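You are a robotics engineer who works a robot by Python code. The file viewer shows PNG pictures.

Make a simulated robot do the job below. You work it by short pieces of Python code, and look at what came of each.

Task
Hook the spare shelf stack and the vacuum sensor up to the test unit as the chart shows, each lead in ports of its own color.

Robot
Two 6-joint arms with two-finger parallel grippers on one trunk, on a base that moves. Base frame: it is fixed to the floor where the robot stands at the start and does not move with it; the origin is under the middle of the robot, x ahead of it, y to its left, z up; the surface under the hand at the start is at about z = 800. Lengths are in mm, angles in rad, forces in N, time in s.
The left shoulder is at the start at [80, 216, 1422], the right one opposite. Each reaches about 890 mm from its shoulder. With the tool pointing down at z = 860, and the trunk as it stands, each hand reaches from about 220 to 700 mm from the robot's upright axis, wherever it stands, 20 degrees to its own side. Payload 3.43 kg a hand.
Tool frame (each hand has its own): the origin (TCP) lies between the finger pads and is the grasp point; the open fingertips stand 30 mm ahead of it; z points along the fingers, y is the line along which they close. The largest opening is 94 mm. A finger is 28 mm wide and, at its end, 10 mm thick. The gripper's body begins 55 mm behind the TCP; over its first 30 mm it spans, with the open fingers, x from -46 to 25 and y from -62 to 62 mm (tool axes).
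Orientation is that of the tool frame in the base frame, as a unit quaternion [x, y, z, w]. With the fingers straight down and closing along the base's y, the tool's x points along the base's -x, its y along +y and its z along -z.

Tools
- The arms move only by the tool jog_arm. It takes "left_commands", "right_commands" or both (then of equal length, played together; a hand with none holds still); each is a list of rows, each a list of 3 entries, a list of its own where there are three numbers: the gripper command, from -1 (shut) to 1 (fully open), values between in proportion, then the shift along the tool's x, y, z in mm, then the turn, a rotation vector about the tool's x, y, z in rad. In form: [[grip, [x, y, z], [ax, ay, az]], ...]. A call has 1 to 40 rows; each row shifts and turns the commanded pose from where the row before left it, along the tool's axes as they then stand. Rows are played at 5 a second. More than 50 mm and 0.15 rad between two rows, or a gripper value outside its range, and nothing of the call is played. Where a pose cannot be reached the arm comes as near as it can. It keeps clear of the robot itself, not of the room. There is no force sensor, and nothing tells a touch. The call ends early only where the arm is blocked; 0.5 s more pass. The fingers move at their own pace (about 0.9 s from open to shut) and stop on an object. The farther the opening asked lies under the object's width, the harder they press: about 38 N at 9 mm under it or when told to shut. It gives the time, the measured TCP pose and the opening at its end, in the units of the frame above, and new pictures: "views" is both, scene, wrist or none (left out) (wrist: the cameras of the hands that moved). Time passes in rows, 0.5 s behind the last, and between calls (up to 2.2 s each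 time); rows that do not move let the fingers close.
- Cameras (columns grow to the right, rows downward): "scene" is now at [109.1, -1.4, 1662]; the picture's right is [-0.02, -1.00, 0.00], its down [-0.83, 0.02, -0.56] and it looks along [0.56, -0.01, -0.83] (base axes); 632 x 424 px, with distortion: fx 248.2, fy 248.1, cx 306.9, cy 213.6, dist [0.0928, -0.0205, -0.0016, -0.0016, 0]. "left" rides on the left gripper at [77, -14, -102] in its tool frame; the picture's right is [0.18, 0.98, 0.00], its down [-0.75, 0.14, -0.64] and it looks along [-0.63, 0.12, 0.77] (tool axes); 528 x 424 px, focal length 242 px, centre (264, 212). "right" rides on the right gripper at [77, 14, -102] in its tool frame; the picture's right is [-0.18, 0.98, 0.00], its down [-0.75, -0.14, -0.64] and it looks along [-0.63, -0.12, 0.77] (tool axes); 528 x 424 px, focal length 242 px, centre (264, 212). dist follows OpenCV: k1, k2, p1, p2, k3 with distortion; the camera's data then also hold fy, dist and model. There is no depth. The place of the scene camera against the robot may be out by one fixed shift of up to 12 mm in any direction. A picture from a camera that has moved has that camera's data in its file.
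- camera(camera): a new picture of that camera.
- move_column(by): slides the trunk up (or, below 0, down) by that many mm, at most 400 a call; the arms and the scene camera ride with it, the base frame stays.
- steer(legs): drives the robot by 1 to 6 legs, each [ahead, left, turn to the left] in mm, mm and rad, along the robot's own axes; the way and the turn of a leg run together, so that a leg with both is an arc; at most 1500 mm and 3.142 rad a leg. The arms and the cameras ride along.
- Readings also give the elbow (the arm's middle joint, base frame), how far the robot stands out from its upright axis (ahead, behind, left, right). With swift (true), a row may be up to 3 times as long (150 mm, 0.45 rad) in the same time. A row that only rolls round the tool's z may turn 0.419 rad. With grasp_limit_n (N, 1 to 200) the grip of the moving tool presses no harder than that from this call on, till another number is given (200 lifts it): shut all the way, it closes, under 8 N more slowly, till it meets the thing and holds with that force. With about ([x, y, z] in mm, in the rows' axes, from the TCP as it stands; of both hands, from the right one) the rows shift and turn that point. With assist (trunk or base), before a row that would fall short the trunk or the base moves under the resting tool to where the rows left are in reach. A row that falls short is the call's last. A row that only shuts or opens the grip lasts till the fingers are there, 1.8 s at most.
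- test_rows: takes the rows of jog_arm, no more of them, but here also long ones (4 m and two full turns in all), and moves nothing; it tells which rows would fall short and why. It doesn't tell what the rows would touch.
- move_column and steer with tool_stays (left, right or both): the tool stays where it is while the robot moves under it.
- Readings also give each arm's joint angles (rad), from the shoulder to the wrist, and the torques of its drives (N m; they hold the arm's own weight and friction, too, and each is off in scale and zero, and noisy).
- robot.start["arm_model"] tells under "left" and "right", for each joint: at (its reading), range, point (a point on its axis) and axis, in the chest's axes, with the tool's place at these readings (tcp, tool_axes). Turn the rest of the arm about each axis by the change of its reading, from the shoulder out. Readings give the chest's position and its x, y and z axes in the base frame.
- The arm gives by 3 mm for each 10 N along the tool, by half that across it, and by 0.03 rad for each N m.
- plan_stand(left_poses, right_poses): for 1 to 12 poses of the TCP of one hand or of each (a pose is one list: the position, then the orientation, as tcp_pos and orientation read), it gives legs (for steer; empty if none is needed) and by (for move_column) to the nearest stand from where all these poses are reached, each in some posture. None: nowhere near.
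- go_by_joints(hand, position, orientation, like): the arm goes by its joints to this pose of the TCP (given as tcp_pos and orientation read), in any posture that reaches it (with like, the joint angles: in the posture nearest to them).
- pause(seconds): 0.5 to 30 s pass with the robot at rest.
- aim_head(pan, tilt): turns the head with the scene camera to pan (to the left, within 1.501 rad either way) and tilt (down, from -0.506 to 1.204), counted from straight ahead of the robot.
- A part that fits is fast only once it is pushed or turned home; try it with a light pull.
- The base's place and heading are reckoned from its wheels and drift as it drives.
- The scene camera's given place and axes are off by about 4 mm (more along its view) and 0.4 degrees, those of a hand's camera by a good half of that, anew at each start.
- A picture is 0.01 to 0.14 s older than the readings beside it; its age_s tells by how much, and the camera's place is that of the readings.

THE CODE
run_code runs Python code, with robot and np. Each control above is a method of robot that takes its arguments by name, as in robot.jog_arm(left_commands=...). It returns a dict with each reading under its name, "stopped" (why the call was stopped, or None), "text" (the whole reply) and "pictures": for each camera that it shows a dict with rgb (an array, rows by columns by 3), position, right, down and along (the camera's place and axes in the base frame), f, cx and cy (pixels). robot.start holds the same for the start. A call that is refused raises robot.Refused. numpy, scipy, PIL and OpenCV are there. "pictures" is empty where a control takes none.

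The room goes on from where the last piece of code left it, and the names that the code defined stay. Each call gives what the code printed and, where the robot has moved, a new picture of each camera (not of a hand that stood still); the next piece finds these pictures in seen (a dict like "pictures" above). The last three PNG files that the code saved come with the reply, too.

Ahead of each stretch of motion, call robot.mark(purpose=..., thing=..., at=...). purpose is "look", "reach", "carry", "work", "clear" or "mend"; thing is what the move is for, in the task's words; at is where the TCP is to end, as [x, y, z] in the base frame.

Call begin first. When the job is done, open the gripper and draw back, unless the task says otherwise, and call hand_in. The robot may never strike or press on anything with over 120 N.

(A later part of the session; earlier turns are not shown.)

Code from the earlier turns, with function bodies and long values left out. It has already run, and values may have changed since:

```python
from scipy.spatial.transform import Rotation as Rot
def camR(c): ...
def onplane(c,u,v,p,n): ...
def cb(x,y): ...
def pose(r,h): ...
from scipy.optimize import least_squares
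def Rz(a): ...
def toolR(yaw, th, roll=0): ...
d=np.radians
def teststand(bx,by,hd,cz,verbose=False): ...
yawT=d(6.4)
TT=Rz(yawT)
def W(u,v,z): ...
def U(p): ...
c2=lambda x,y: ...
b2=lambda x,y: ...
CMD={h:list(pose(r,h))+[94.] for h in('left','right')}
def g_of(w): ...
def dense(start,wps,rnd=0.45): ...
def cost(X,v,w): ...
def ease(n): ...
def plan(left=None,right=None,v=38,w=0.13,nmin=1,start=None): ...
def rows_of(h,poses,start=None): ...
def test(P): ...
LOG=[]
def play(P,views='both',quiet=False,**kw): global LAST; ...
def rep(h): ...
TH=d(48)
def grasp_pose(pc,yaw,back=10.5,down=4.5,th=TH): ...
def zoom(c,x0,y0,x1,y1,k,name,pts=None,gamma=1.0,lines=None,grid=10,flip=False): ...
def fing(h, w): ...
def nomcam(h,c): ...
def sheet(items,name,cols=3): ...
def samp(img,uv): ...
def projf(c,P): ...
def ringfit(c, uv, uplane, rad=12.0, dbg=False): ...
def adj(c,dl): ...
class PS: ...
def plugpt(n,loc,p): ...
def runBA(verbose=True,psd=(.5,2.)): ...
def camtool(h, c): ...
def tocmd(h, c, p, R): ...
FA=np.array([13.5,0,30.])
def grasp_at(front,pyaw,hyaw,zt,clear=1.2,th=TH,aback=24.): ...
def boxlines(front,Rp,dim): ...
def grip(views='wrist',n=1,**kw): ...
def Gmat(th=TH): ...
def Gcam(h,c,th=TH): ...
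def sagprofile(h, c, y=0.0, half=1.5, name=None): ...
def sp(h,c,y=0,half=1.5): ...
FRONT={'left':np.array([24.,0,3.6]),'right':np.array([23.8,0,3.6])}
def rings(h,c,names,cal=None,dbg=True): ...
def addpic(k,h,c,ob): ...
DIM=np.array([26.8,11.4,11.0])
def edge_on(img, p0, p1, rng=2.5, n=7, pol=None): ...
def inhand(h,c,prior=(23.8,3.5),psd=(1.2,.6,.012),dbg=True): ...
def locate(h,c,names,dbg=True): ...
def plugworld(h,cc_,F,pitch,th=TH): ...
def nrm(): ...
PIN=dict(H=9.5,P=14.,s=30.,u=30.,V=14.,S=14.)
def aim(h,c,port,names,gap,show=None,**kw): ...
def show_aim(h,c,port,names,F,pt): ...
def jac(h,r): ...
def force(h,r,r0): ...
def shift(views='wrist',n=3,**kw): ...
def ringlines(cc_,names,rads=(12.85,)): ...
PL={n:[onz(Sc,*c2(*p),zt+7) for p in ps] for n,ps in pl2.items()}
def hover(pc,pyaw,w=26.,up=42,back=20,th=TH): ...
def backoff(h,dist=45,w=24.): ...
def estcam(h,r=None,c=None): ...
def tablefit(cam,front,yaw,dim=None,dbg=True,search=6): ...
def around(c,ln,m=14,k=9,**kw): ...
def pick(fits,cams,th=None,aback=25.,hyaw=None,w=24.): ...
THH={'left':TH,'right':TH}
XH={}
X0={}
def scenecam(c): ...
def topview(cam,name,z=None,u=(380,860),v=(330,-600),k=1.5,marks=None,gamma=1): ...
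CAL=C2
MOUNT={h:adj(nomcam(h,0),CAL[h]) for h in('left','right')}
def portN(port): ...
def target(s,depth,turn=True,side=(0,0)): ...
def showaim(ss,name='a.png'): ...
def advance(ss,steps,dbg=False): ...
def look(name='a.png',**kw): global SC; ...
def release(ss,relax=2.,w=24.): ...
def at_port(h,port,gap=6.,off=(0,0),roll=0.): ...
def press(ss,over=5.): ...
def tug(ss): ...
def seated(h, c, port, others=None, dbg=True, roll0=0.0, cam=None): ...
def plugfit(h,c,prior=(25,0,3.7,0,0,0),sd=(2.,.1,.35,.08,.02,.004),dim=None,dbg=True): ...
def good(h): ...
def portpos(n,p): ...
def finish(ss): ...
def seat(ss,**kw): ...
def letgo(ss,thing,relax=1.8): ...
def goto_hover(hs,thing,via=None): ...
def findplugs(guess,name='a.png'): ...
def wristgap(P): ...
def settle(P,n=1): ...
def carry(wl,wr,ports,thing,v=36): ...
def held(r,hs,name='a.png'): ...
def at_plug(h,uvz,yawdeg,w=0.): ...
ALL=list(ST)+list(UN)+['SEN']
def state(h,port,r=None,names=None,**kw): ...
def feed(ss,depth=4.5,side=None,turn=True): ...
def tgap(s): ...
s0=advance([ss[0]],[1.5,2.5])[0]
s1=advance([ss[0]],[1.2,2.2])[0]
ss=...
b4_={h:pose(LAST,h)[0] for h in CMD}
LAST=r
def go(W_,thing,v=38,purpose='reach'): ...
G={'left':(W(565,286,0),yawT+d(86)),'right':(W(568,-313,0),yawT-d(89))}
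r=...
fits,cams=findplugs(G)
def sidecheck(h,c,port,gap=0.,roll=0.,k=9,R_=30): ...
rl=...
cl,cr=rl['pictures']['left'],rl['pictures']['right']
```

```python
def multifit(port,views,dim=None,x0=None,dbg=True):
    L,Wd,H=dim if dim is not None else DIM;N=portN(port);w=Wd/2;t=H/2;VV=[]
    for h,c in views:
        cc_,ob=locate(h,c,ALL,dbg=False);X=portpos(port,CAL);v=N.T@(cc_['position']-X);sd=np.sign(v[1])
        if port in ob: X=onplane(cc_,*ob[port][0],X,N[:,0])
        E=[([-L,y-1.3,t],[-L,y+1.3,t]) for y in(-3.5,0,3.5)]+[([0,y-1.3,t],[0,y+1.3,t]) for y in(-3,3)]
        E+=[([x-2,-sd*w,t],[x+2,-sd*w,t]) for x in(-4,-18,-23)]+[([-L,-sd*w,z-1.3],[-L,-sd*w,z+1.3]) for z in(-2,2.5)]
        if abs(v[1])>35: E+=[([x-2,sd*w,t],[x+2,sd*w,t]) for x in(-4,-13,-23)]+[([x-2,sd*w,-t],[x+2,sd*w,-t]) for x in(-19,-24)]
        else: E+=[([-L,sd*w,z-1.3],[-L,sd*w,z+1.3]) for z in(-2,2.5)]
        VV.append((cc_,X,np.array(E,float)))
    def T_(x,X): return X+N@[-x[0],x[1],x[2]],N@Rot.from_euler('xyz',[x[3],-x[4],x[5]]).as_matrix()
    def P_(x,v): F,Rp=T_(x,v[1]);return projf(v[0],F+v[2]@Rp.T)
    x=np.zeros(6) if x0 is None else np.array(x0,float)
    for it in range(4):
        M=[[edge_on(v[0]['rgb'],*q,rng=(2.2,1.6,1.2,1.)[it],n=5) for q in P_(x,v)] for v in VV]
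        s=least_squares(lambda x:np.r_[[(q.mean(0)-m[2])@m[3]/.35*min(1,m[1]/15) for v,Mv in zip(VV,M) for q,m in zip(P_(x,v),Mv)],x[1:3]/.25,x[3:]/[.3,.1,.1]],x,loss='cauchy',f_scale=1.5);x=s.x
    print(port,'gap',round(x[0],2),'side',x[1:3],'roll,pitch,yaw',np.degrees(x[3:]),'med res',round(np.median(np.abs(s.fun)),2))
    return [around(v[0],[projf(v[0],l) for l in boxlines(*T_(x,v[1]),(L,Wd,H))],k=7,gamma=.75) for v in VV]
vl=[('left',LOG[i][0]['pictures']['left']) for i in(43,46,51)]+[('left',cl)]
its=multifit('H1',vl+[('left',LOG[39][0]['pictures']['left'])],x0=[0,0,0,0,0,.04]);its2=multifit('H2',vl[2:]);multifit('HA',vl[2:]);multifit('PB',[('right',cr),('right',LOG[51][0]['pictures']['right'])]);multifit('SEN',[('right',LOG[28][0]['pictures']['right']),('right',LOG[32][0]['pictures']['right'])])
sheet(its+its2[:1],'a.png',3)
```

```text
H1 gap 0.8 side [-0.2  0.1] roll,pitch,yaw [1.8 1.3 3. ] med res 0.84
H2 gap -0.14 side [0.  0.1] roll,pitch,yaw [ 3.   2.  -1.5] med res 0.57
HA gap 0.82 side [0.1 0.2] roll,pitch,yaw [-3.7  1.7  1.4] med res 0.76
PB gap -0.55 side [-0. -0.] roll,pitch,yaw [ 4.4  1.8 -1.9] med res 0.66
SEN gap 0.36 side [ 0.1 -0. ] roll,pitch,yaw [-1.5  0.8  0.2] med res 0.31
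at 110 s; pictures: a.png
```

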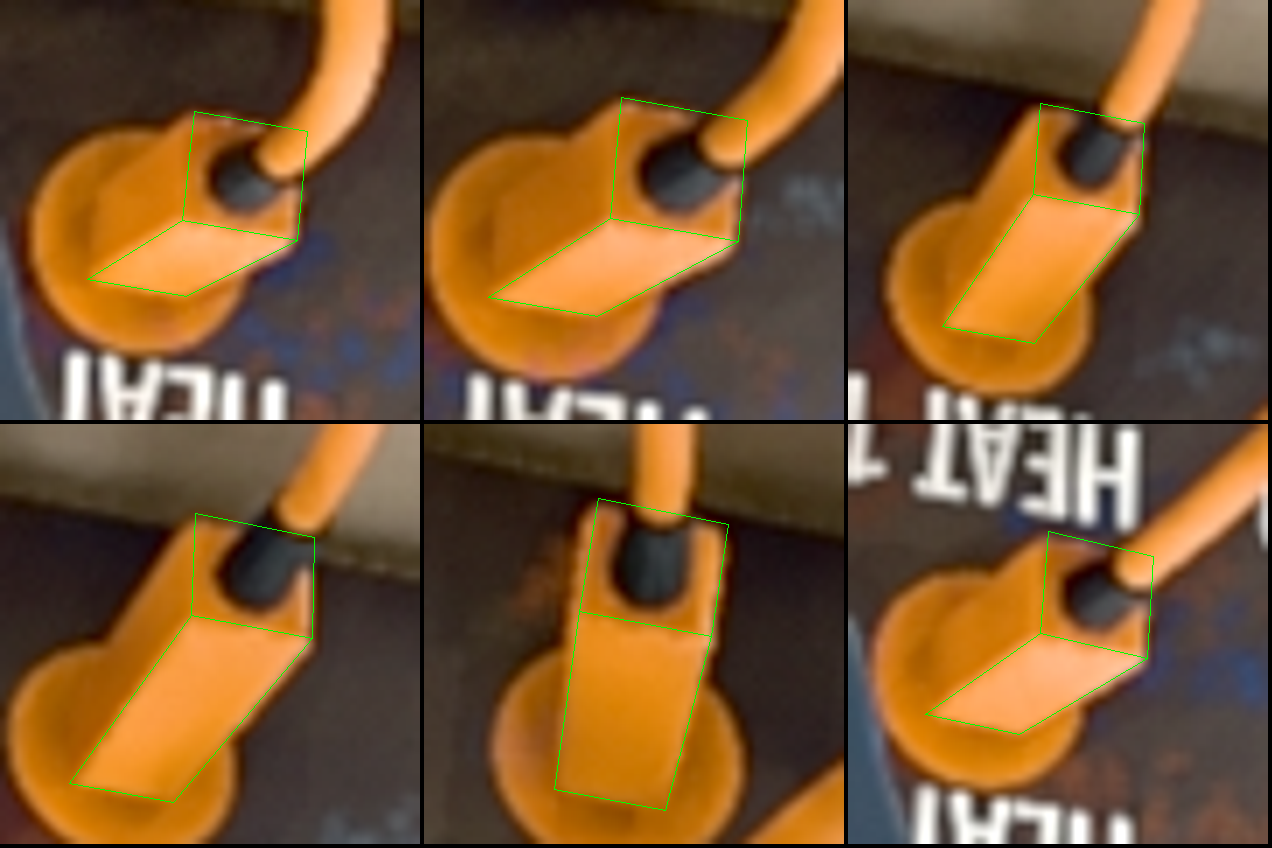

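```python
cc_,_=locate('left',cl,ALL,dbg=False)
def trace(c,col,x0,x1,rows):
    a=c['rgb'].astype(int);m={'o':(a[...,0]-a[...,2]>70)&(a[...,0]>170),'b':(a[...,2]-a[...,0]>70)&(a[...,2]>140)}[col];out=[]
    for y in rows:
        xs=np.where(m[y,x0:x1])[0]
        if len(xs): out.append((x0+np.median(xs),y))
    return out
pts=trace(cl,'o',0,105,[5,30,55,80,105,130,150]);HAarch=np.array([U(onplane(cc_,*p,W(0,-173,0),TT[:,1])) for p in pts])[::-1];print(HAarch)
def arch(port,dv=0.,flat=1.):
    X=U(portpos(port,CAL));h=X[2]-803;Lr=flat*(75+1.0*h)
    s=np.linspace(0,1,40);z=803+h*(1+np.cos(np.pi*s**1.15))/2
    P_=np.c_[X[0]-34-s*Lr,X[1]+dv*s**2,z]
    return np.vstack([np.c_[np.linspace(X[0],X[0]-34,8),np.full(8,X[1]),np.full(8,X[2])],P_])@TT.T
print(np.array([U(p) for p in arch('HA')[8::5]]))
def boxd(q,lo,hi): return np.linalg.norm(np.maximum(np.maximum(np.array(lo)-q,q-np.array(hi)),0),axis=1)-np.maximum(np.min(np.minimum(q-np.array(lo),np.array(hi)-q),axis=1),0)
def handdist(h,p,R,w,pts):
    q=(pts-p)@R;w=max(w,11)/2;D={}
    for s in(-1,1):
        D['tip%d'%s]=boxd(q*[1,s,1],[-14,w,8],[14,w+11,30]).min();D['fin%d'%s]=boxd(q*[1,s,1],[-14,w-2,-55],[14,w+20,8]).min()
    D['body']=boxd(q,[-46,-49,-135],[28,49,-55]).min();D['cam']=np.linalg.norm(q-MOUNT[h]['position']-[4,0,-6],axis=1).min()-24
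    k=min(D,key=D.get);return D[k],k
def clearance(h,poses,obst):
    out={}
    for n,pts in obst.items():
        ds=[handdist(h,*q,pts) for q in poses];i=int(np.argmin([x[0] for x in ds]));out[n]=(round(ds[i][0]-2.2),ds[i][1],i)
    return out
XH['right']=np.array([26,0,3.2,0,0,0.]);THH['right']=TH;THH['left']=TH
for rl_ in(0,25,32,40):
    print(rl_,[clearance('right',[at_port('right','PA',g_,o_,d(rl_))],{'HA':arch('HA',-4),'PB':arch('PB'),'P2':arch('P2',-20)}) for g_,o_ in[(-14,(0,0)),(6,(0,0)),(22,(-17,26))]])
```

```text
[[ 749.5 -173.   907.1]
 [ 766.5 -173.   887. ]
 [ 750.5 -173.   884.1]
 [ 738.7 -173.   881. ]
 [ 729.2 -173.   878.4]
 [ 721.6 -173.   875.6]
 [ 715.7 -173.   872.3]]
[[ 782.1 -169.6  891.6]
 [ 761.1 -169.6  889.7]
 [ 740.1 -169.6  882.4]
 [ 719.1 -169.6  869.5]
 [ 698.2 -169.6  852.3]
 [ 677.2 -169.6  833.7]
 [ 656.2 -169.6  817. ]
 [ 635.2 -169.6  806. ]]
0 [{'HA': (0, 'fin1', 0), 'PB': (30, 'fin-1', 0), 'P2': (47, 'body', 0)}, {'HA': (0, 'fin1', 0), 'PB': (31, 'fin-1', 0), 'P2': (49, 'body', 0)}, {'HA': (-5, 'fin1', 0), 'PB': (32, 'tip-1', 0), 'P2': (79, 'body', 0)}]
25 [{'HA': (-6, 'fin1', 0), 'PB': (22, 'fin-1', 0), 'P2': (76, 'body', 0)}, {'HA': (-8, 'fin1', 0), 'PB': (23, 'fin-1', 0), 'P2': (79, 'body', 0)}, {'HA': (2, 'fin1', 0), 'PB': (29, 'tip-1', 0), 'P2': (95, 'fin1', 0)}]
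32 [{'HA': (-1, 'fin1', 0), 'PB': (19, 'fin-1', 0), 'P2': (83, 'fin1', 0)}, {'HA': (-4, 'fin1', 0), 'PB': (19, 'fin-1', 0), 'P2': (83, 'fin1', 0)}, {'HA': (5, 'fin1', 0), 'PB': (29, 'tip-1', 0), 'P2': (98, 'tip1', 0)}]
40 [{'HA': (5, 'fin1', 0), 'PB': (15, 'fin-1', 0), 'P2': (86, 'fin1', 0)}, {'HA': (0, 'fin1', 0), 'PB': (15, 'fin-1', 0), 'P2': (86, 'fin1', 0)}, {'HA': (8, 'tip1', 0), 'PB': (27, 'fin-1', 0), 'P2': (98, 'tip1', 0)}]
at 110 s; pictures: none, as the robot has not moved
```

```python
def at_plug(h,uvz,yawdeg,roll=0.,w=0.):
    y=yawT+d(yawdeg);R=toolR(y,THH[h],d(roll));A=W(*uvz)-Rz(y)@Rot.from_euler('x',d(roll)).as_matrix()@FRONT[h];return (A-R@FA,R,w)
r=pick(fits,cams,aback=24.5);held(r,['left','right'])
RA=d(36)
wl=[at_plug('left',(535,280,860),82),at_plug('left',(585,110,930),35),at_plug('left',(670,-50,965),5),at_port('left','P3',36,(0,10)),at_port('left','P3')]
wr=[at_plug('right',(538,-322,858),-85),at_plug('right',(590,-285,905),-30,10),at_plug('right',(715,-225,905),-2,33),at_port('right','PA',24,(-22,27),RA),at_port('right','PA',8,(-2,2),RA),at_port('right','PA',6,(0,0),RA)]
P=plan(left=wl,right=wr,v=36);test(P);print(wristgap(P))
OB={'HA':arch('HA',-4),'PB':arch('PB'),'P2':arch('P2',-20),'H2':arch('H2',10),'PD':arch('PD',20),'VAC':arch('VAC',5)}
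print(clearance('right',P['right'],OB));print(clearance('left',P['left'],OB))
print([round(handdist('right',*q,OB['HA'])[0]-2.2) for q in P['right']])
```

```text
60 left t 111.9 uvz [561.6 265.4 833.8] meas-cmd [-0.8  0.9 -1.8] mrad [-2.2  3.1 -1.4] w 10.8 tq [-0.52, 6.54, -0.19, 5.36, -0.65, 0.26, 0.06] chest 1430.0
60 right t 111.9 uvz [ 567.3 -291.6  833.6] meas-cmd [-0.6 -0.8 -0.6] mrad [2.9 2.  0.8] w 10.9 tq [0.02, 11.37, 0.12, 5.82, -0.67, -0.52, -0.08] chest 1430.0
left in hand [24.63, 0.06, 3.36] roll,pitch,yaw [-0.6 -0.3 -0.1] maxres 1.1 grad [105, 100, 71, 37, 14]
right in hand [26.0, 0.01, 3.23] roll,pitch,yaw [-3.3 -0.3 -0.1] maxres 1.4 grad [32, 46, 38, 35, 33]
19 rows: every row is in reach
181
{'HA': (-2, 'fin1', 18), 'PB': (17, 'fin-1', 18), 'P2': (76, 'cam', 0), 'H2': (143, 'fin1', 18), 'PD': (85, 'body', 18), 'VAC': (83, 'tip1', 0)}
{'HA': (87, 'tip-1', 18), 'PB': (162, 'tip-1', 18), 'P2': (43, 'tip1', 18), 'H2': (61, 'tip1', 18), 'PD': (259, 'fin-1', 18), 'VAC': (291, 'body', 18)}
[58, 89, 116, 131, 134, 135, 134, 133, 130, 126, 122, 108, 91, 72, 47, 19, 6, 0, -2]
at 112 s; pictures: scene, right, left, a.png
```

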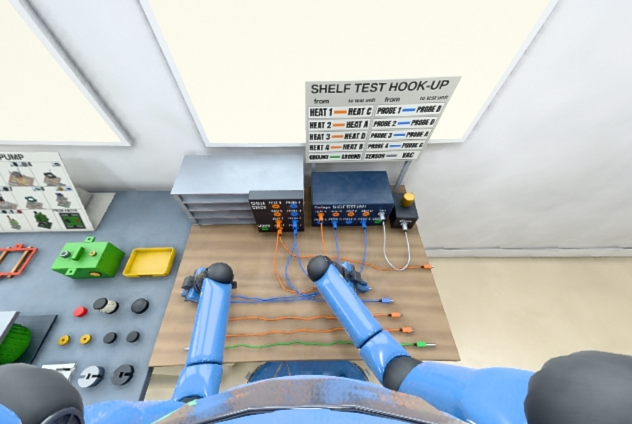

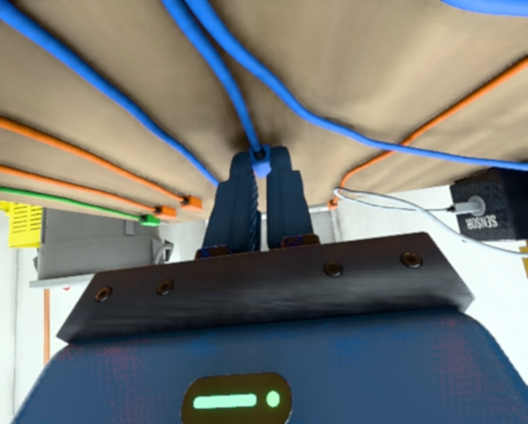

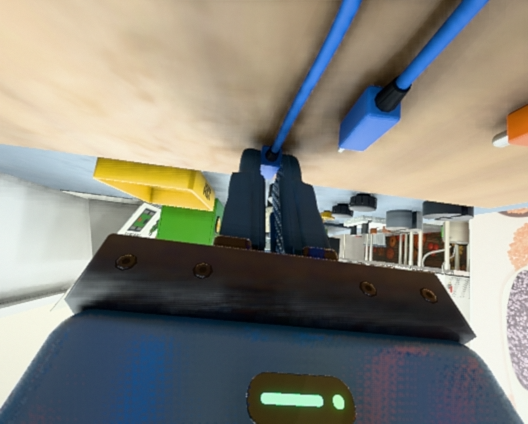

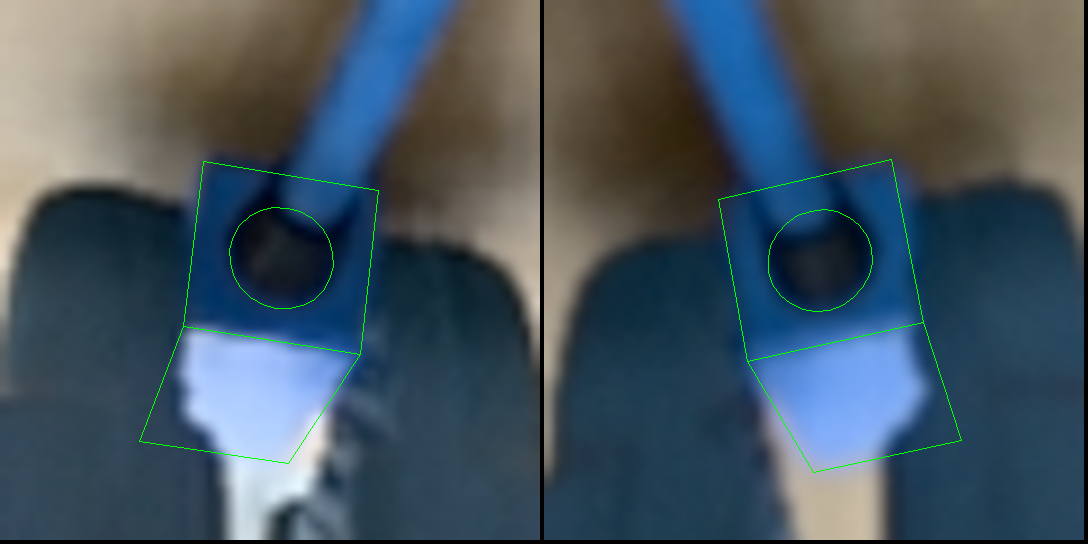

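```python
CMD['left'][0]=CMD['left'][0]+W(-1,-.8,-.8)
plugfit('left',r['pictures']['left'],prior=(24.5,0,3.8,0,0,0));X0['left']=XH['left'].copy()
def tgap(s):
    v=s['N'].T@(s['pf']-s['cam']['position']);lam=-(s['e'][1:]@v[1:])/(v[1:]@v[1:]);return s['gap']-lam*v[0]
wl[-2:]=[at_port('left','P3',36,(0,10)),at_port('left','P3')]
ss=carry(wl,wr,dict(left='P3',right='PA'),'third blue lead to PROBE 3 and PROBE A')
```

```text
left in hand [23.15, 0.04, 3.88] roll,pitch,yaw [-0.9 -0.3 -0. ] maxres 1.0 grad [106, 98, 68, 29, 13]
wrist gap 181
20 every row is in reach
61 left t 116.3 uvz [741.5 -72.2 960. ] meas-cmd [2.9 2.1 0.4] mrad [1.9 2.8 7. ] w 10.8 tq [-0.28, 11.13, -0.15, 6.82, -0.5, 0.85, 0.1] chest 1430.0
61 right t 116.3 uvz [ 760.4 -185.9  861.8] meas-cmd [1.3 1.3 0.7] mrad [2.8 1.8 0.9] w 10.9 tq [0.16, 14.19, 0.09, 6.79, 0.36, 0.88, -0.03] chest 1430.0
left in hand [23.12, 0.02, 3.95] roll,pitch,yaw [ 0.5  0.1 -0. ] maxres 1.3 grad [51, 60, 63, 70, 56]
   left P3 TIP [-4.27, 1.34, 0.54] face gap 18.27 yaw,pitch [0.5 0.2] rings ['sG', 'H1', 'H2', 'H3', 'P1', 'HA', 'HB'] 0.54
right in hand [25.98, 0.02, 3.1] roll,pitch,yaw [ 2.4 -0.1 -0. ] maxres 1.4 grad [20, 23, 21, 25, 22]
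   right PA TIP [-6.77, 1.11, 0.39] face gap 20.77 yaw,pitch [-0.  -0.1] rings ['P3'] 0.01
at 116 s; pictures: scene, right, left, b.png
```

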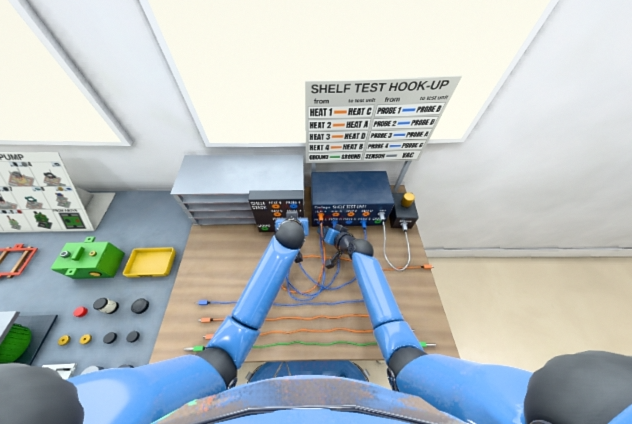

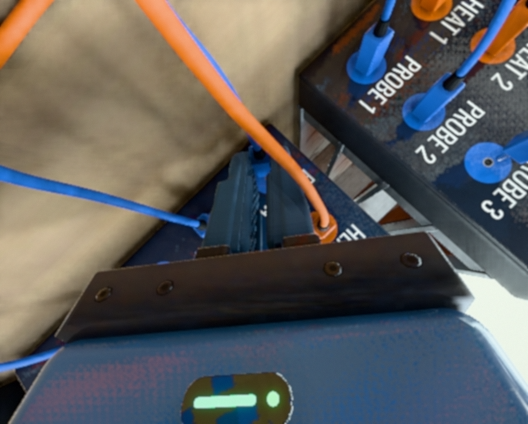

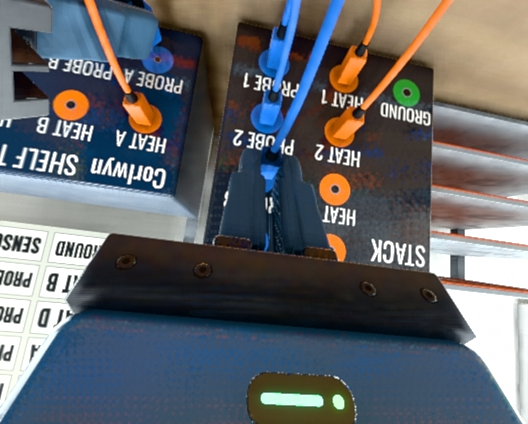

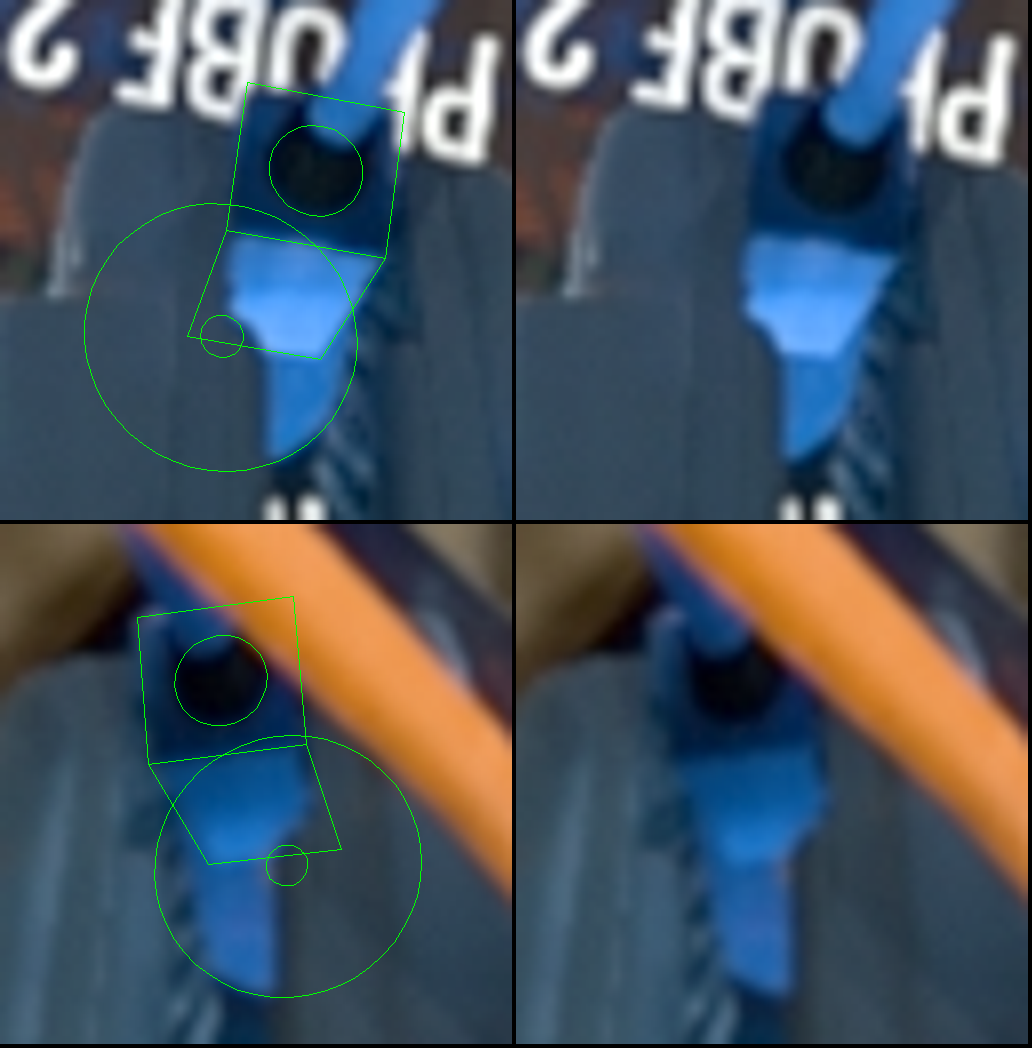

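```python
def rings(h,c,names,cal=None,dbg=True,nmin=18):
    cal=cal or CAL;cc_=adj(c,cal[h]);out={}
    for n in names:
        X=portpos(n,cal);q=(X-cc_['position'])@camR(cc_)
        if q[2]<50: continue
        uv=projf(cc_,X)
        if not(5<uv[0]<523 and 5<uv[1]<300): continue
        f=ringfit(cc_,uv,U(X)[0],rad=12.8)
        if f and f[2]>=nmin and abs(f[1]-12.85)<(1 if f[2]>40 else .55) and np.abs(f[0]-uv).max()<5: out[n]=f
    return out
def locate(h,c,names,dbg=True):
    ob=rings(h,c,names,dbg=False);c0=adj(c,CAL[h])
    def res(x):
        cc_=adj(c0,x);return np.r_[np.concatenate([(projf(cc_,portpos(n,CAL))-f[0])/(.15 if f[2]>60 else .3 if f[2]>35 else .55) for n,f in ob.items()]+[[]]),x/[1.5,1.5,1.2,2.5,2.5,2.5]]
    s=least_squares(res,np.zeros(6),loss='soft_l1',f_scale=1.5);cc_=adj(c0,s.x)
    if dbg: print(h,{n:(int(f[2]),round(f[1],1),(f[0]-projf(cc_,portpos(n,CAL))).round(1).tolist()) for n,f in ob.items()})
    return cc_,ob
cr=LAST['pictures']['right'];cl=LAST['pictures']['left'];locate('right',cr,ALL)
ss=[state('left','P3'),state('right','PA')]
def pinline(cam,s):
    a=np.linspace(0,2*np.pi,30)
    return [projf(cam,np.array([s['pf'],s['tip']])),projf(cam,s['X']+np.c_[0*a,2*np.cos(a),2*np.sin(a)]@s['N'].T)]
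sheet([(cl,130,25,180,80,10,dict(lines=pinline(ss[0]['cam'],ss[1]),gamma=.7)),(cr,462,132,527,192,8,dict(lines=pinline(ss[1]['cam'],ss[0]),gamma=.7)),(cr,335,0,528,200,3,dict(grid=0,lines=ringlines(ss[1]['cam'],['P1','P2','P3','H1','H2'])))],'a.png',2)
```

```text
right {'P2': (27, np.float64(12.8), [-0.0, 0.1]), 'P3': (46, np.float64(12.7), [0.0, -0.1])}
left in hand [23.12, 0.02, 3.95] roll,pitch,yaw [ 0.5  0.1 -0. ] maxres 1.3 grad [51, 60, 63, 70, 56]
   left P3 TIP [-4.28, 1.33, 0.55] face gap 18.28 yaw,pitch [0.5 0.2] rings ['sG', 'H1', 'H2', 'H3', 'P1', 'PA', 'HA', 'HB'] 0.56
right in hand [25.98, 0.02, 3.1] roll,pitch,yaw [ 2.4 -0.1 -0. ] maxres 1.4 grad [20, 23, 21, 25, 22]
   right PA TIP [-6.9, 1.07, 0.33] face gap 20.9 yaw,pitch [-0.  -0.1] rings ['P2', 'P3'] 0.15
at 116 s; pictures: a.png
```

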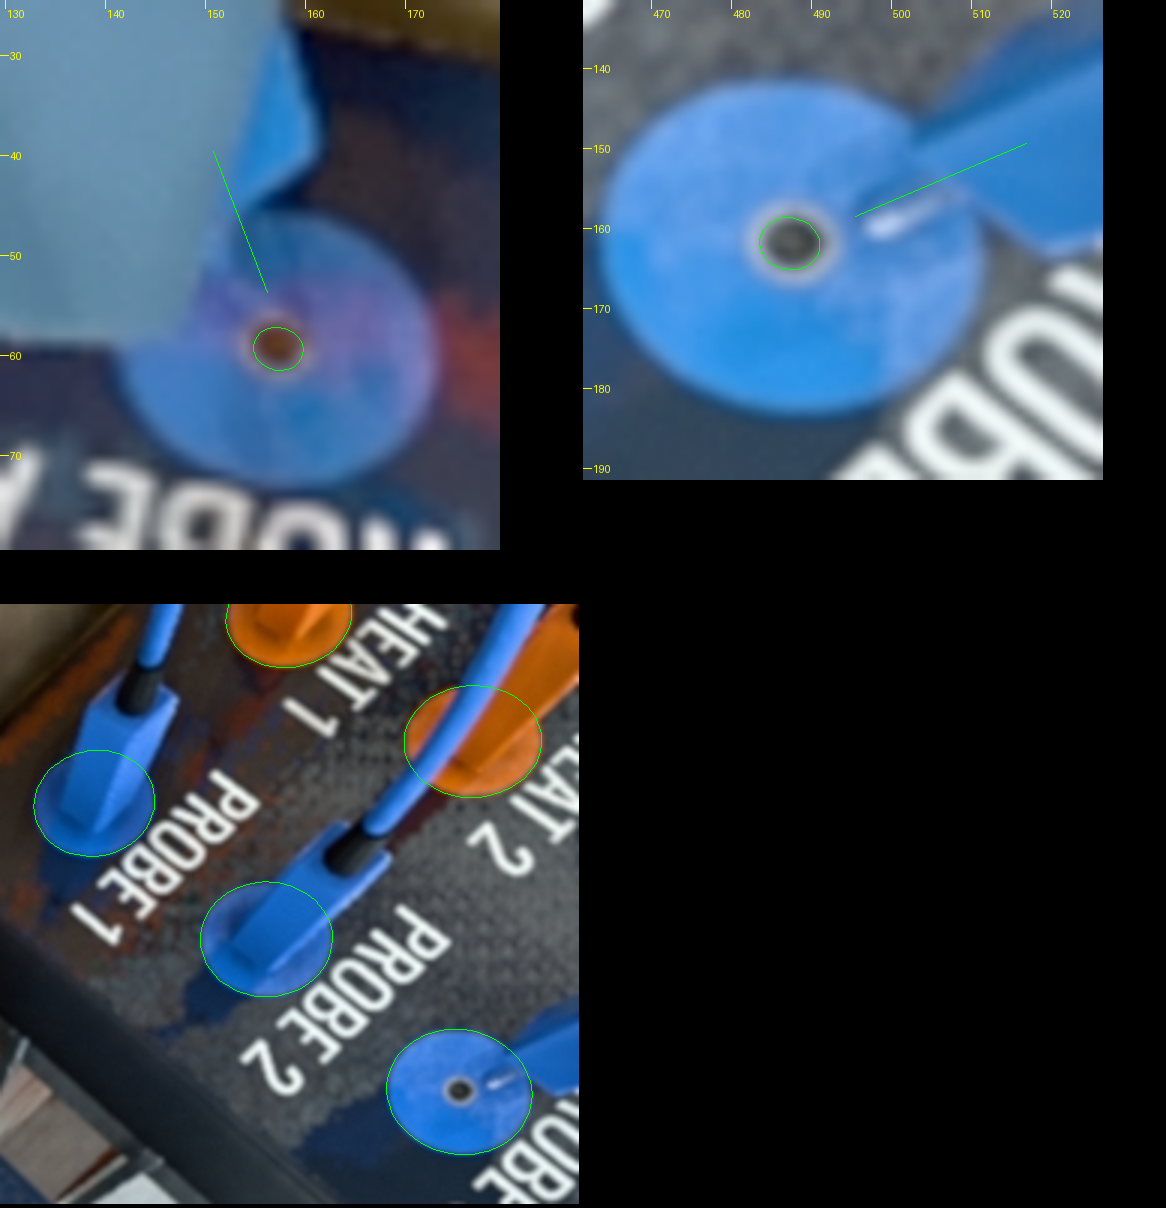

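```python
def tug(ss):
    st={}
    for s in ss:
        t=-(np.clip(-U(pose(LAST,s['h'])[0]-CMD[s['h']][0])[0]+.8,2,10)*.6+.4*np.clip(s['F'][0]*.4,2,10)+(4.6 if len(ss)>1 else 3));st[s['h']]=[t*.45,t*.8,t]
    return advance(ss,st)
def finish(ss):
    ss=press(ss,over=7.5 if len(ss)>1 else 6);print('true gaps',[round(float(tgap(s)),2) for s in ss])
    if not all(tgap(s)<.6 and s['gap']<3 and s['F'][0]>12 for s in ss): print('NOT HOME');showaim(ss);return ss
    g0=[s['gap'] for s in ss];ss=tug(ss)
    print('HOLDS' if all(s['gap']-g<.6 for s,g in zip(ss,g0)) else 'CAME LOOSE');showaim(ss);return ss
robot.mark(purpose='work',thing='plug the third blue lead into PROBE 3 and PROBE A',at=target(ss[0],14)[0].round().tolist())
ss=seat(ss,depth=5)
```

```text
left in hand [23.12, 0.01, 3.94] roll,pitch,yaw [ 0.3  0.  -0. ] maxres 1.3 grad [42, 48, 50, 64, 57]
   left P3 TIP [3.84, 0.08, -0.16] face gap 10.16 yaw,pitch [0.1 0.2] rings ['sG', 'H1', 'H2', 'H3', 'HA', 'HB'] 0.12
      force [ 2.5 -1.9 -2. ]
right in hand [25.97, 0.01, 3.12] roll,pitch,yaw [ 4.3 -0.2 -0. ] maxres 0.6 grad [19, 21, 19, 17, 17]
   right PA TIP [3.22, 0.28, 0.51] face gap 10.78 yaw,pitch [ 0.1 -0.1] rings ['P1', 'P2', 'P3'] 0.15
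      force [ 3.7  0.6 -1.5]
   left P3 TIP [14.3, -0.03, -0.11] face gap -0.3 yaw,pitch [-0.  -0.4] rings ['sG', 'H1', 'H2', 'H3', 'H4', 'HA', 'HB'] 0.18
      force [14.1 -3.3 -4.2] meas-cmd [-5.4  1.8  0.5]
   right PA TIP [13.28, 1.63, -0.62] face gap 0.72 yaw,pitch [ 0.6 -0.5] rings [] 0
      force [17.9  4.3 -7.7] meas-cmd [-7.   2.   0.5]
true gaps [-0.04, 4.05]
NOT HOME
at 119 s; pictures: scene, right, left, a.png
```

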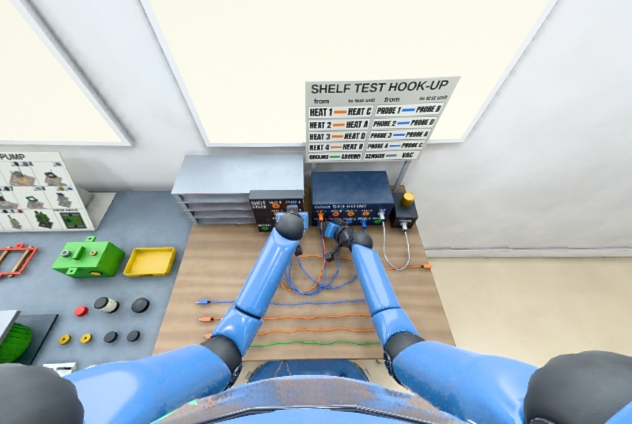

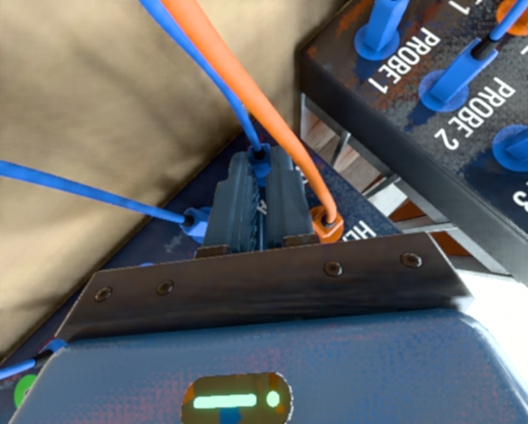

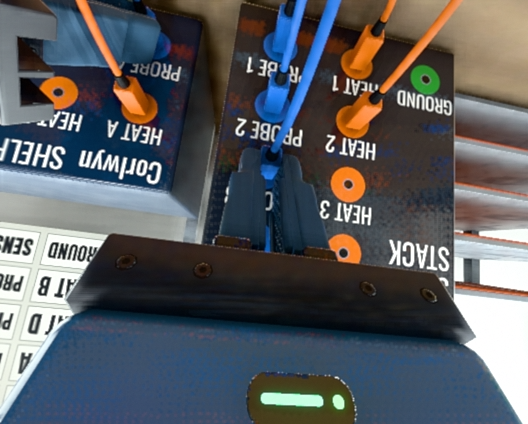

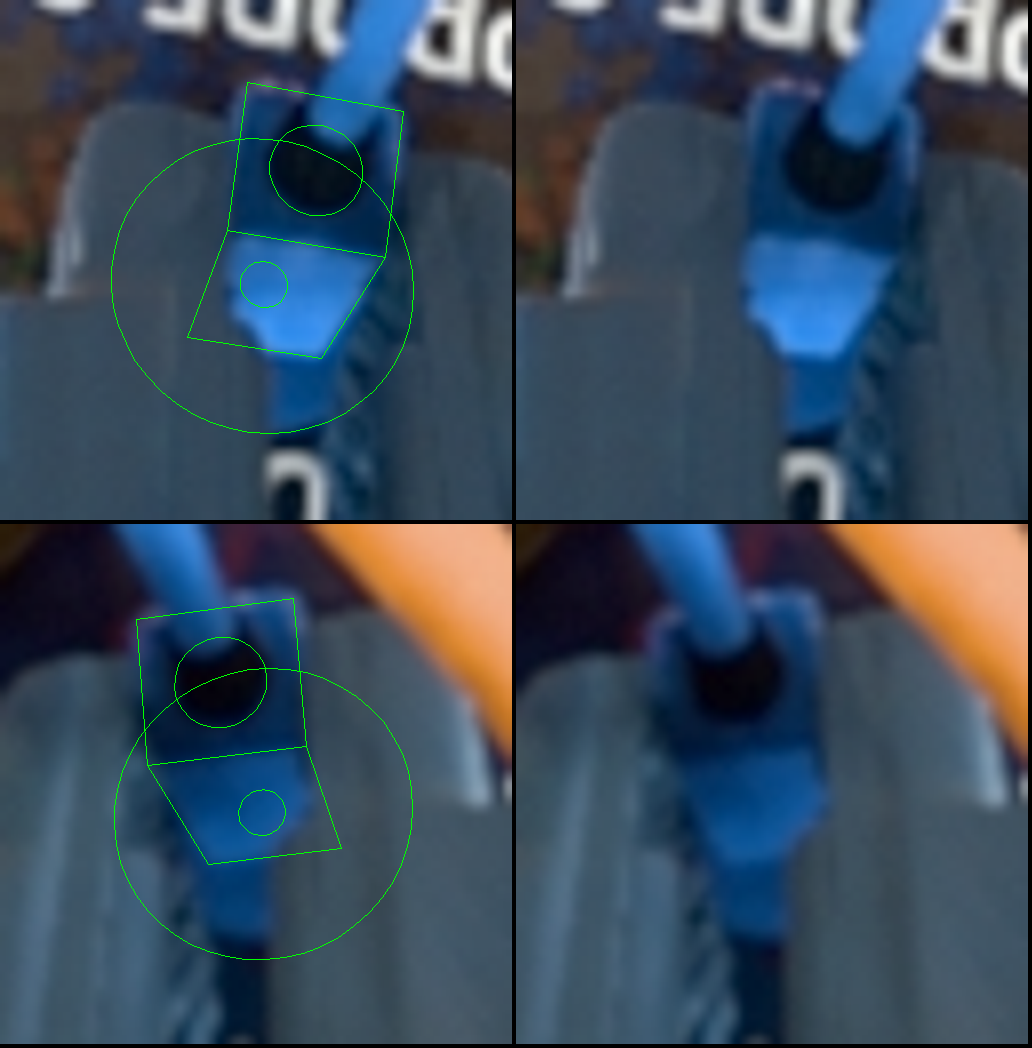

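```python
cr=LAST['pictures']['right'];c0=adj(cr,CAL['right'])
for n in('P1','P2','P3','H2','HA','PB'):
    X=portpos(n,CAL);print(n,projf(c0,X),ringfit(c0,projf(c0,X),U(X)[0],rad=12.8))
def ringedges(c,X,N,rad=12.85,rng=3.5):
    # sub-pixel points on a ring's outer edge, where ring colour meets the dark panel
    ang=np.linspace(0,2*np.pi,120,endpoint=False);rr=np.arange(rad-rng,rad+rng,.1)
    Pw=X+np.stack([0*ang[:,None]*rr,np.cos(ang)[:,None]*rr,np.sin(ang)[:,None]*rr],-1)@N.T
    px=projf(c,Pw);I=samp(c['rgb'],px);inn=I[:,:5].mean(1);out=I[:,-5:].mean(1)
    sat=lambda a:a.max(-1)-a.min(-1)
    ok=(sat(inn)>70)&(inn.max(1)>out.max(1)*1.45)&(sat(out)<50)&(out.max(1)<125)&(px.min((1,2))>1)&(px[...,0].max(1)<526)
    dv=inn-out;t=((I-out[:,None])*dv[:,None]).sum(-1)/((dv**2).sum(-1)[:,None]+1e-9)
    ok&=(t.max(1)<1.3)&(t.min(1)>-.25)
    re=rr[0]+np.clip(t,-.2,1.2).sum(1)*.1
    return projf(c,X+np.c_[0*ang,np.cos(ang)*re,np.sin(ang)*re]@N.T)[ok]
def bodymask(h,uv):
    line=(273-(uv[:,0]-92)*41/336.) if h=='right' else (234+(uv[:,0]-110)*39/327.)
    fing=(uv[:,0]>195)&(uv[:,0]<335)&(uv[:,1]>138)
    return (uv[:,1]<line-6)&~fing
def locate2(h,c,names,dbg=True):
    c0=adj(c,CAL[h]);x=np.zeros(6)
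    for it in range(2):
        cc_=adj(c0,x);ob={}
        for n in names:
            X=portpos(n,CAL);q=(X-cc_['position'])@camR(cc_)
            if q[2]<50: continue
            e=ringedges(cc_,X,portN(n),rng=(3.5,2.2)[it])
            if len(e): e=e[bodymask(h,e)]
            if len(e)>=10: ob[n]=e
        def res(y):
            cc_=adj(c0,y[:6]);o=[];R=camR(cc_)
            for n,e in ob.items():
                X=portpos(n,CAL);N=portN(n);dirs=np.c_[(e-[264,212])/241.9,np.ones(len(e))]@R.T
                Pp=cc_['position']+dirs*((X-cc_['position'])@N[:,0]/(dirs@N[:,0]))[:,None]
                o.append((np.linalg.norm(Pp-X,axis=1)-y[6])/.6)
            return np.r_[np.concatenate(o+[[]]),y[:6]/[1.5,1.5,1.2,2.5,2.5,2.5],(y[6]-12.85)/.1]
        s=least_squares(res,np.r_[x,12.85],loss='soft_l1',f_scale=.7);x=s.x[:6]
    if dbg: print(h,{n:len(e) for n,e in ob.items()},'rad',round(s.x[6],2),'corr',x,'rms',round(np.std(s.fun[:-7])*.6,2))
    return adj(c0,x),ob
def state2(h,port,r=None,dbg=False):
    r=r or LAST;c=r['pictures'][h];F,Rh,ln=plugfit(h,c,prior=X0[h],sd=(.4,.5,.4,.1,.03,.015),dbg=dbg)
    cc_,ob=locate2(h,c,[n for n in ALL if n!=port],dbg=dbg);p,R=camtool(h,cc_);RG=R@Gmat(THH[h])
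    pf=p+R@FA+RG@F;Rp=RG@Rh;N=portN(port);X=portpos(port,CAL);tip=pf+Rp[:,0]*PIN[port[0]]
    e=N.T@(tip-X);ax=N.T@Rp[:,0];gap=-(N.T@(pf-X))[0]
    s=dict(e=e,ax=Rp[:,0],tip=tip,p=p,ln=ln,cam=cc_,fit=(F,Rh,ln),X=X,gap=gap,N=N,port=port,h=h,pf=pf,Rp=Rp)
    print('  ',h,port,'TIP',np.round(e,2).tolist(),'face gap',round(gap,2),'true',round(tgap(s),2),'yaw,pitch',np.degrees([ax[1],ax[2]]),'rings',{n:len(e) for n,e in ob.items()});return s
for i in(-3,-2,-1): a=state2('left','P3',LOG[i][0]);b=state2('right','PA',LOG[i][0],dbg=i==-1)
showaim([a,b])
```

```text
P1 [375.4  42.9] None
P2 [441.8  92.9] None
P3 [518.  150.1] None
H2 [520.  18.] None
HA [321.4 227.5] None
PB [205.3 227.2] None
   left P3 TIP [-4.21, 1.48, 0.56] face gap 18.21 true 18.01 yaw,pitch [0.4 0.1] rings {'sG': 106, 'H1': 82, 'H2': 72, 'H3': 49, 'H4': 28, 'P1': 77, 'P2': 65, 'PA': 75, 'HA': 43, 'HB': 97}
   right PA TIP [-7.18, 1.02, 0.15] face gap 21.18 true 21.81 yaw,pitch [-0.2  0. ] rings {'H1': 54, 'H2': 69, 'P1': 68, 'P2': 78, 'P3': 84, 'HA': 18}
   left P3 TIP [3.89, 0.23, -0.17] face gap 10.11 true 10.77 yaw,pitch [0.1 0.2] rings {'sG': 106, 'H1': 87, 'H2': 82, 'H3': 58, 'H4': 35, 'P1': 78, 'P2': 56, 'PA': 33, 'HA': 56, 'HB': 90}
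   right PA TIP [3.02, 0.29, 0.26] face gap 10.98 true 10.58 yaw,pitch [-0.1 -0.1] rings {'H1': 12, 'H2': 58, 'P1': 69, 'P2': 77, 'P3': 75, 'HA': 22}
   left P3 TIP [14.45, 0.17, -0.18] face gap -0.45 true 0.18 yaw,pitch [-0.1 -0.4] rings {'sG': 106, 'H1': 73, 'H2': 79, 'H3': 78, 'H4': 42, 'P1': 76, 'P2': 56, 'PA': 38, 'HA': 52, 'HB': 70}
right in hand [25.96, 0.01, 3.07] roll,pitch,yaw [ 2.5 -0.4 -0. ] maxres 0.6 grad [13, 16, 21, 20, 20]
right {'H2': 32, 'P1': 65, 'P2': 77, 'P3': 64, 'HA': 26} rad 12.8 corr [-0.3  0.5 -0.1 -4.7 -1.9  2.7] rms 0.2
   right PA TIP [13.42, 0.32, -0.02] face gap 0.58 true 0.97 yaw,pitch [ 0.3 -0.4] rings {'H2': 32, 'P1': 65, 'P2': 77, 'P3': 64, 'HA': 26}
at 119 s; pictures: a.png
```

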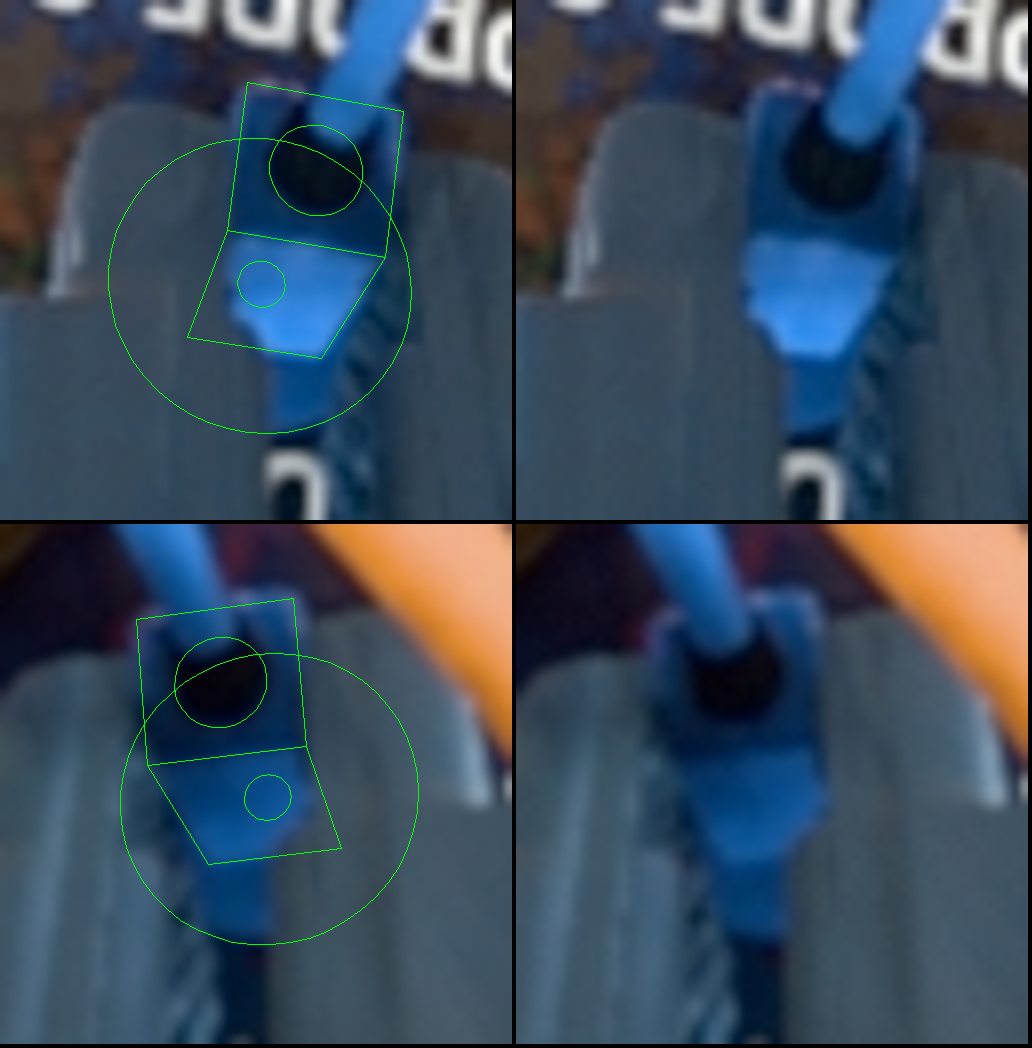

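```python
def state(h,port,r=None,dbg=False,**kw): return state2(h,port,r,dbg=False)
a['F']=ss[0]['F'];g1=b['gap']
b=advance([b],[.8,1.5])[0]
if b['gap']>g1-.7:
    ss=[a,b];g0=[s['gap'] for s in ss];ss=tug(ss);print([round(float(s['gap']-g),2) for s,g in zip(ss,g0)])
look('b.png',u=(380,840),v=(330,-600),k=1.5)
```

```text
right PA TIP [13.43, 0.3, 0.01] face gap 0.57 true 0.85 yaw,pitch [ 0.3 -0.3] rings {'H2': 32, 'P1': 66, 'P2': 77, 'P3': 64, 'HA': 26}
      force [20.3  4.5 -8.1] meas-cmd [-8.4  2.   0.5]
   left P3 TIP [14.27, 0.15, -0.05] face gap -0.27 true -0.0 yaw,pitch [-0.3  0.2] rings {'sG': 106, 'H1': 74, 'H2': 81, 'H3': 80, 'H4': 41, 'P1': 78, 'P2': 56, 'PA': 35, 'PB': 16, 'HA': 58, 'HB': 85}
      force [-2.6 -0.3 -3.6] meas-cmd [6.5 1.8 0. ]
   right PA TIP [13.33, 0.19, 0.08] face gap 0.67 true 0.64 yaw,pitch [-0. -0.] rings {'H2': 32, 'P1': 69, 'P2': 80, 'P3': 66, 'HA': 27}
      force [-6.7 -2.6  1.6] meas-cmd [4.6 2.3 0.2]
[0.18, 0.1]
at 120 s; pictures: scene, b.png
```

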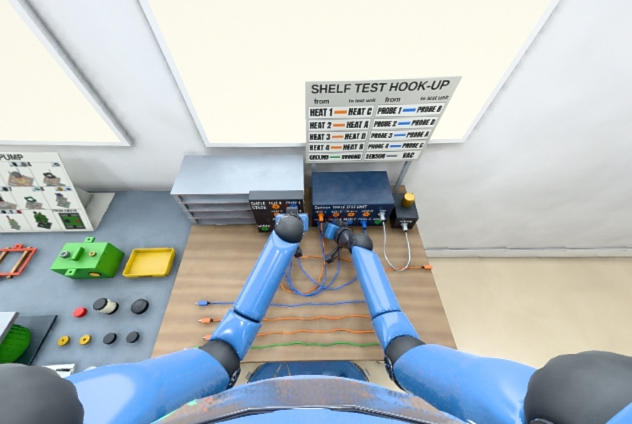

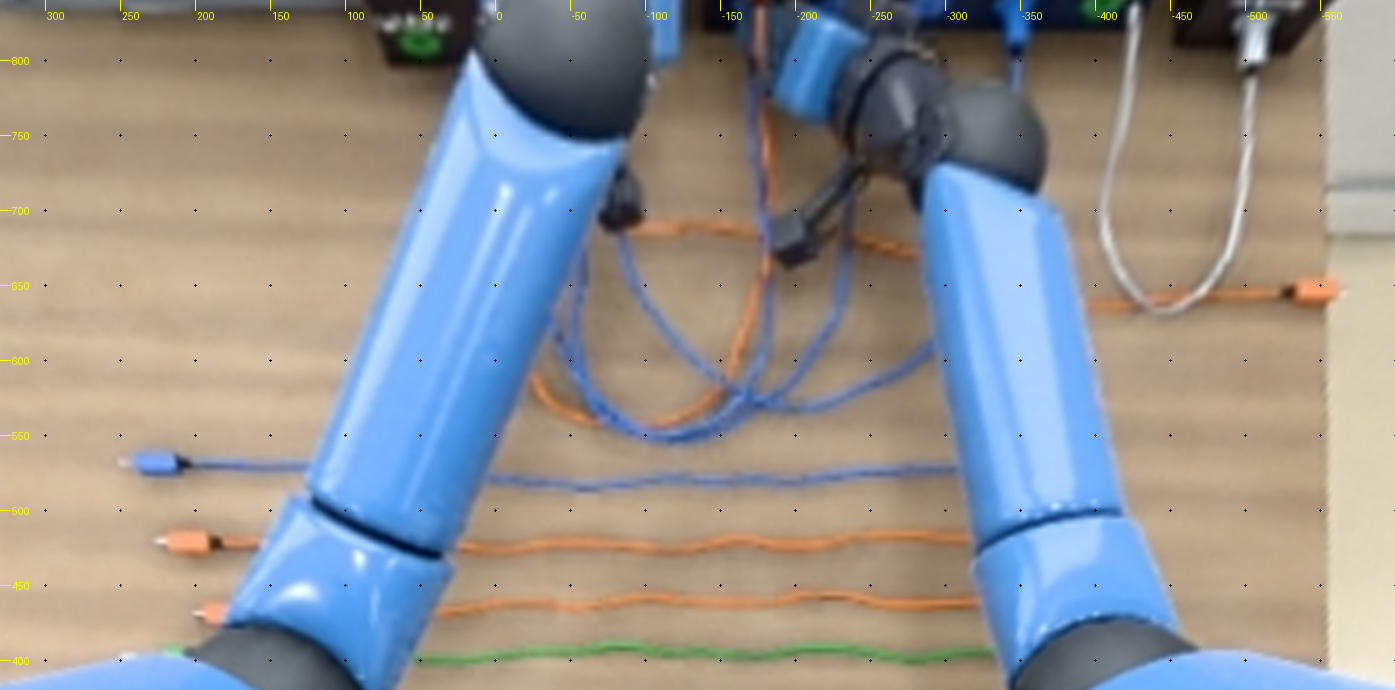

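```python
def letgo(ss,thing,relax=3.5,w=22.):
    robot.mark(purpose='clear',thing=thing,at=backoff(ss[0]['h'],60)[0].round().tolist())
    r=release(ss,relax,w);its=[]
    for s in ss:
        h=s['h'];c=r['pictures'][h];cam=locate2(h,c,ALL,dbg=False)[0];ro=Rot.from_matrix(s['N'].T@s['Rp']).as_euler('xyz')[0]
        its.append(around(c,seated(h,c,s['port'],roll0=ro,cam=cam),gamma=.8))
    sheet(its,'rel.png',2)
OB['P3']=arch('P3',15);OB['PA']=arch('PA',-5)
def go(W_,thing,v=38,purpose='reach',skip=0,tol=-3):
    P=plan(v=v,**W_);t=robot.test_rows(**{h+'_commands':rows_of(h,P[h]) for h in P})['text'];print(len(list(P.values())[0]),t,'wrist gap',wristgap(P) if len(P)>1 else '')
    cl_={h:{k:x for k,x in clearance(h,P[h][skip:],OB).items() if x[0]<25} for h in P};print(cl_)
    if 'every row is in reach' not in t or (len(P)>1 and wristgap(P)<135) or any(x[0]<tol for c in cl_.values() for x in c.values()): raise RuntimeError('path not played')
    robot.mark(purpose=purpose,thing=thing,at=list(W_.values())[0][-1][0].round().tolist())
    return play(P)
letgo(ss,'third blue lead',w=19.)
G={'left':(PL['b4'][0],yawT+d(90)),'right':(PL['b4'][1],yawT-d(90))}
r=go(dict(left=[backoff('left',55,19),(W(630,20,995),toolR(yawT+d(30),TH),26),hover(*G['left'])],right=[backoff('right',70,19),(W(620,-285,935),toolR(yawT-d(30),TH,d(12)),26),hover(*G['right'])]),'both plugs of the fourth blue lead',tol=-6)
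fits,cams=findplugs(G)
look('b.png',u=(380,840),v=(330,-600),k=1.5)
```

```text
P3 seated gap 0.05 roll 1.8 side [-0.2  0. ] maxres 3.3
PA seated gap 0.51 roll 31.8 side [0.4 0. ] maxres 1.8
17 every row is in reach wrist gap 187
{'left': {'P3': (7, 'tip1', 0)}, 'right': {'HA': (-1, 'fin1', 0), 'PB': (12, 'fin-1', 0), 'PA': (10, 'tip1', 0)}}
67 left t 124.8 uvz [531.5 186.2 873.8] meas-cmd [ 1.4  0.9 -1.5] mrad [-6.3 -1.2  2.9] w 25.7 tq [-0.42, 4.37, -0.07, 5.68, -0.9, -0.05, 0.08] chest 1429.5
67 right t 124.8 uvz [ 526.8 -334.3  876. ] meas-cmd [-0.   0.7  0.7] mrad [-0.1 -0.1  6.5] w 25.8 tq [-0.13, 7.92, 0.09, 5.83, -0.69, -0.42, -0.11] chest 1429.5
plug front [529.7 237.6 806.3] yaw 88.9 res [-0.3 -0.   0.1 -0.4  0.7 -0.3 -1.   1.  -3.1  1.2  0.2  0.8 -0.3 -0.4]
plug front [ 528.2 -386.3  806.3] yaw -90.5 res [-0.3 -0.8  1.2 -1.4  0.6 -0.8 -1.1  0.7 -1.4  1.9 -1.7  2.1  0.4 -0.6]
at 125 s; pictures: scene, right, left, rel.png, a.png, b.png
```

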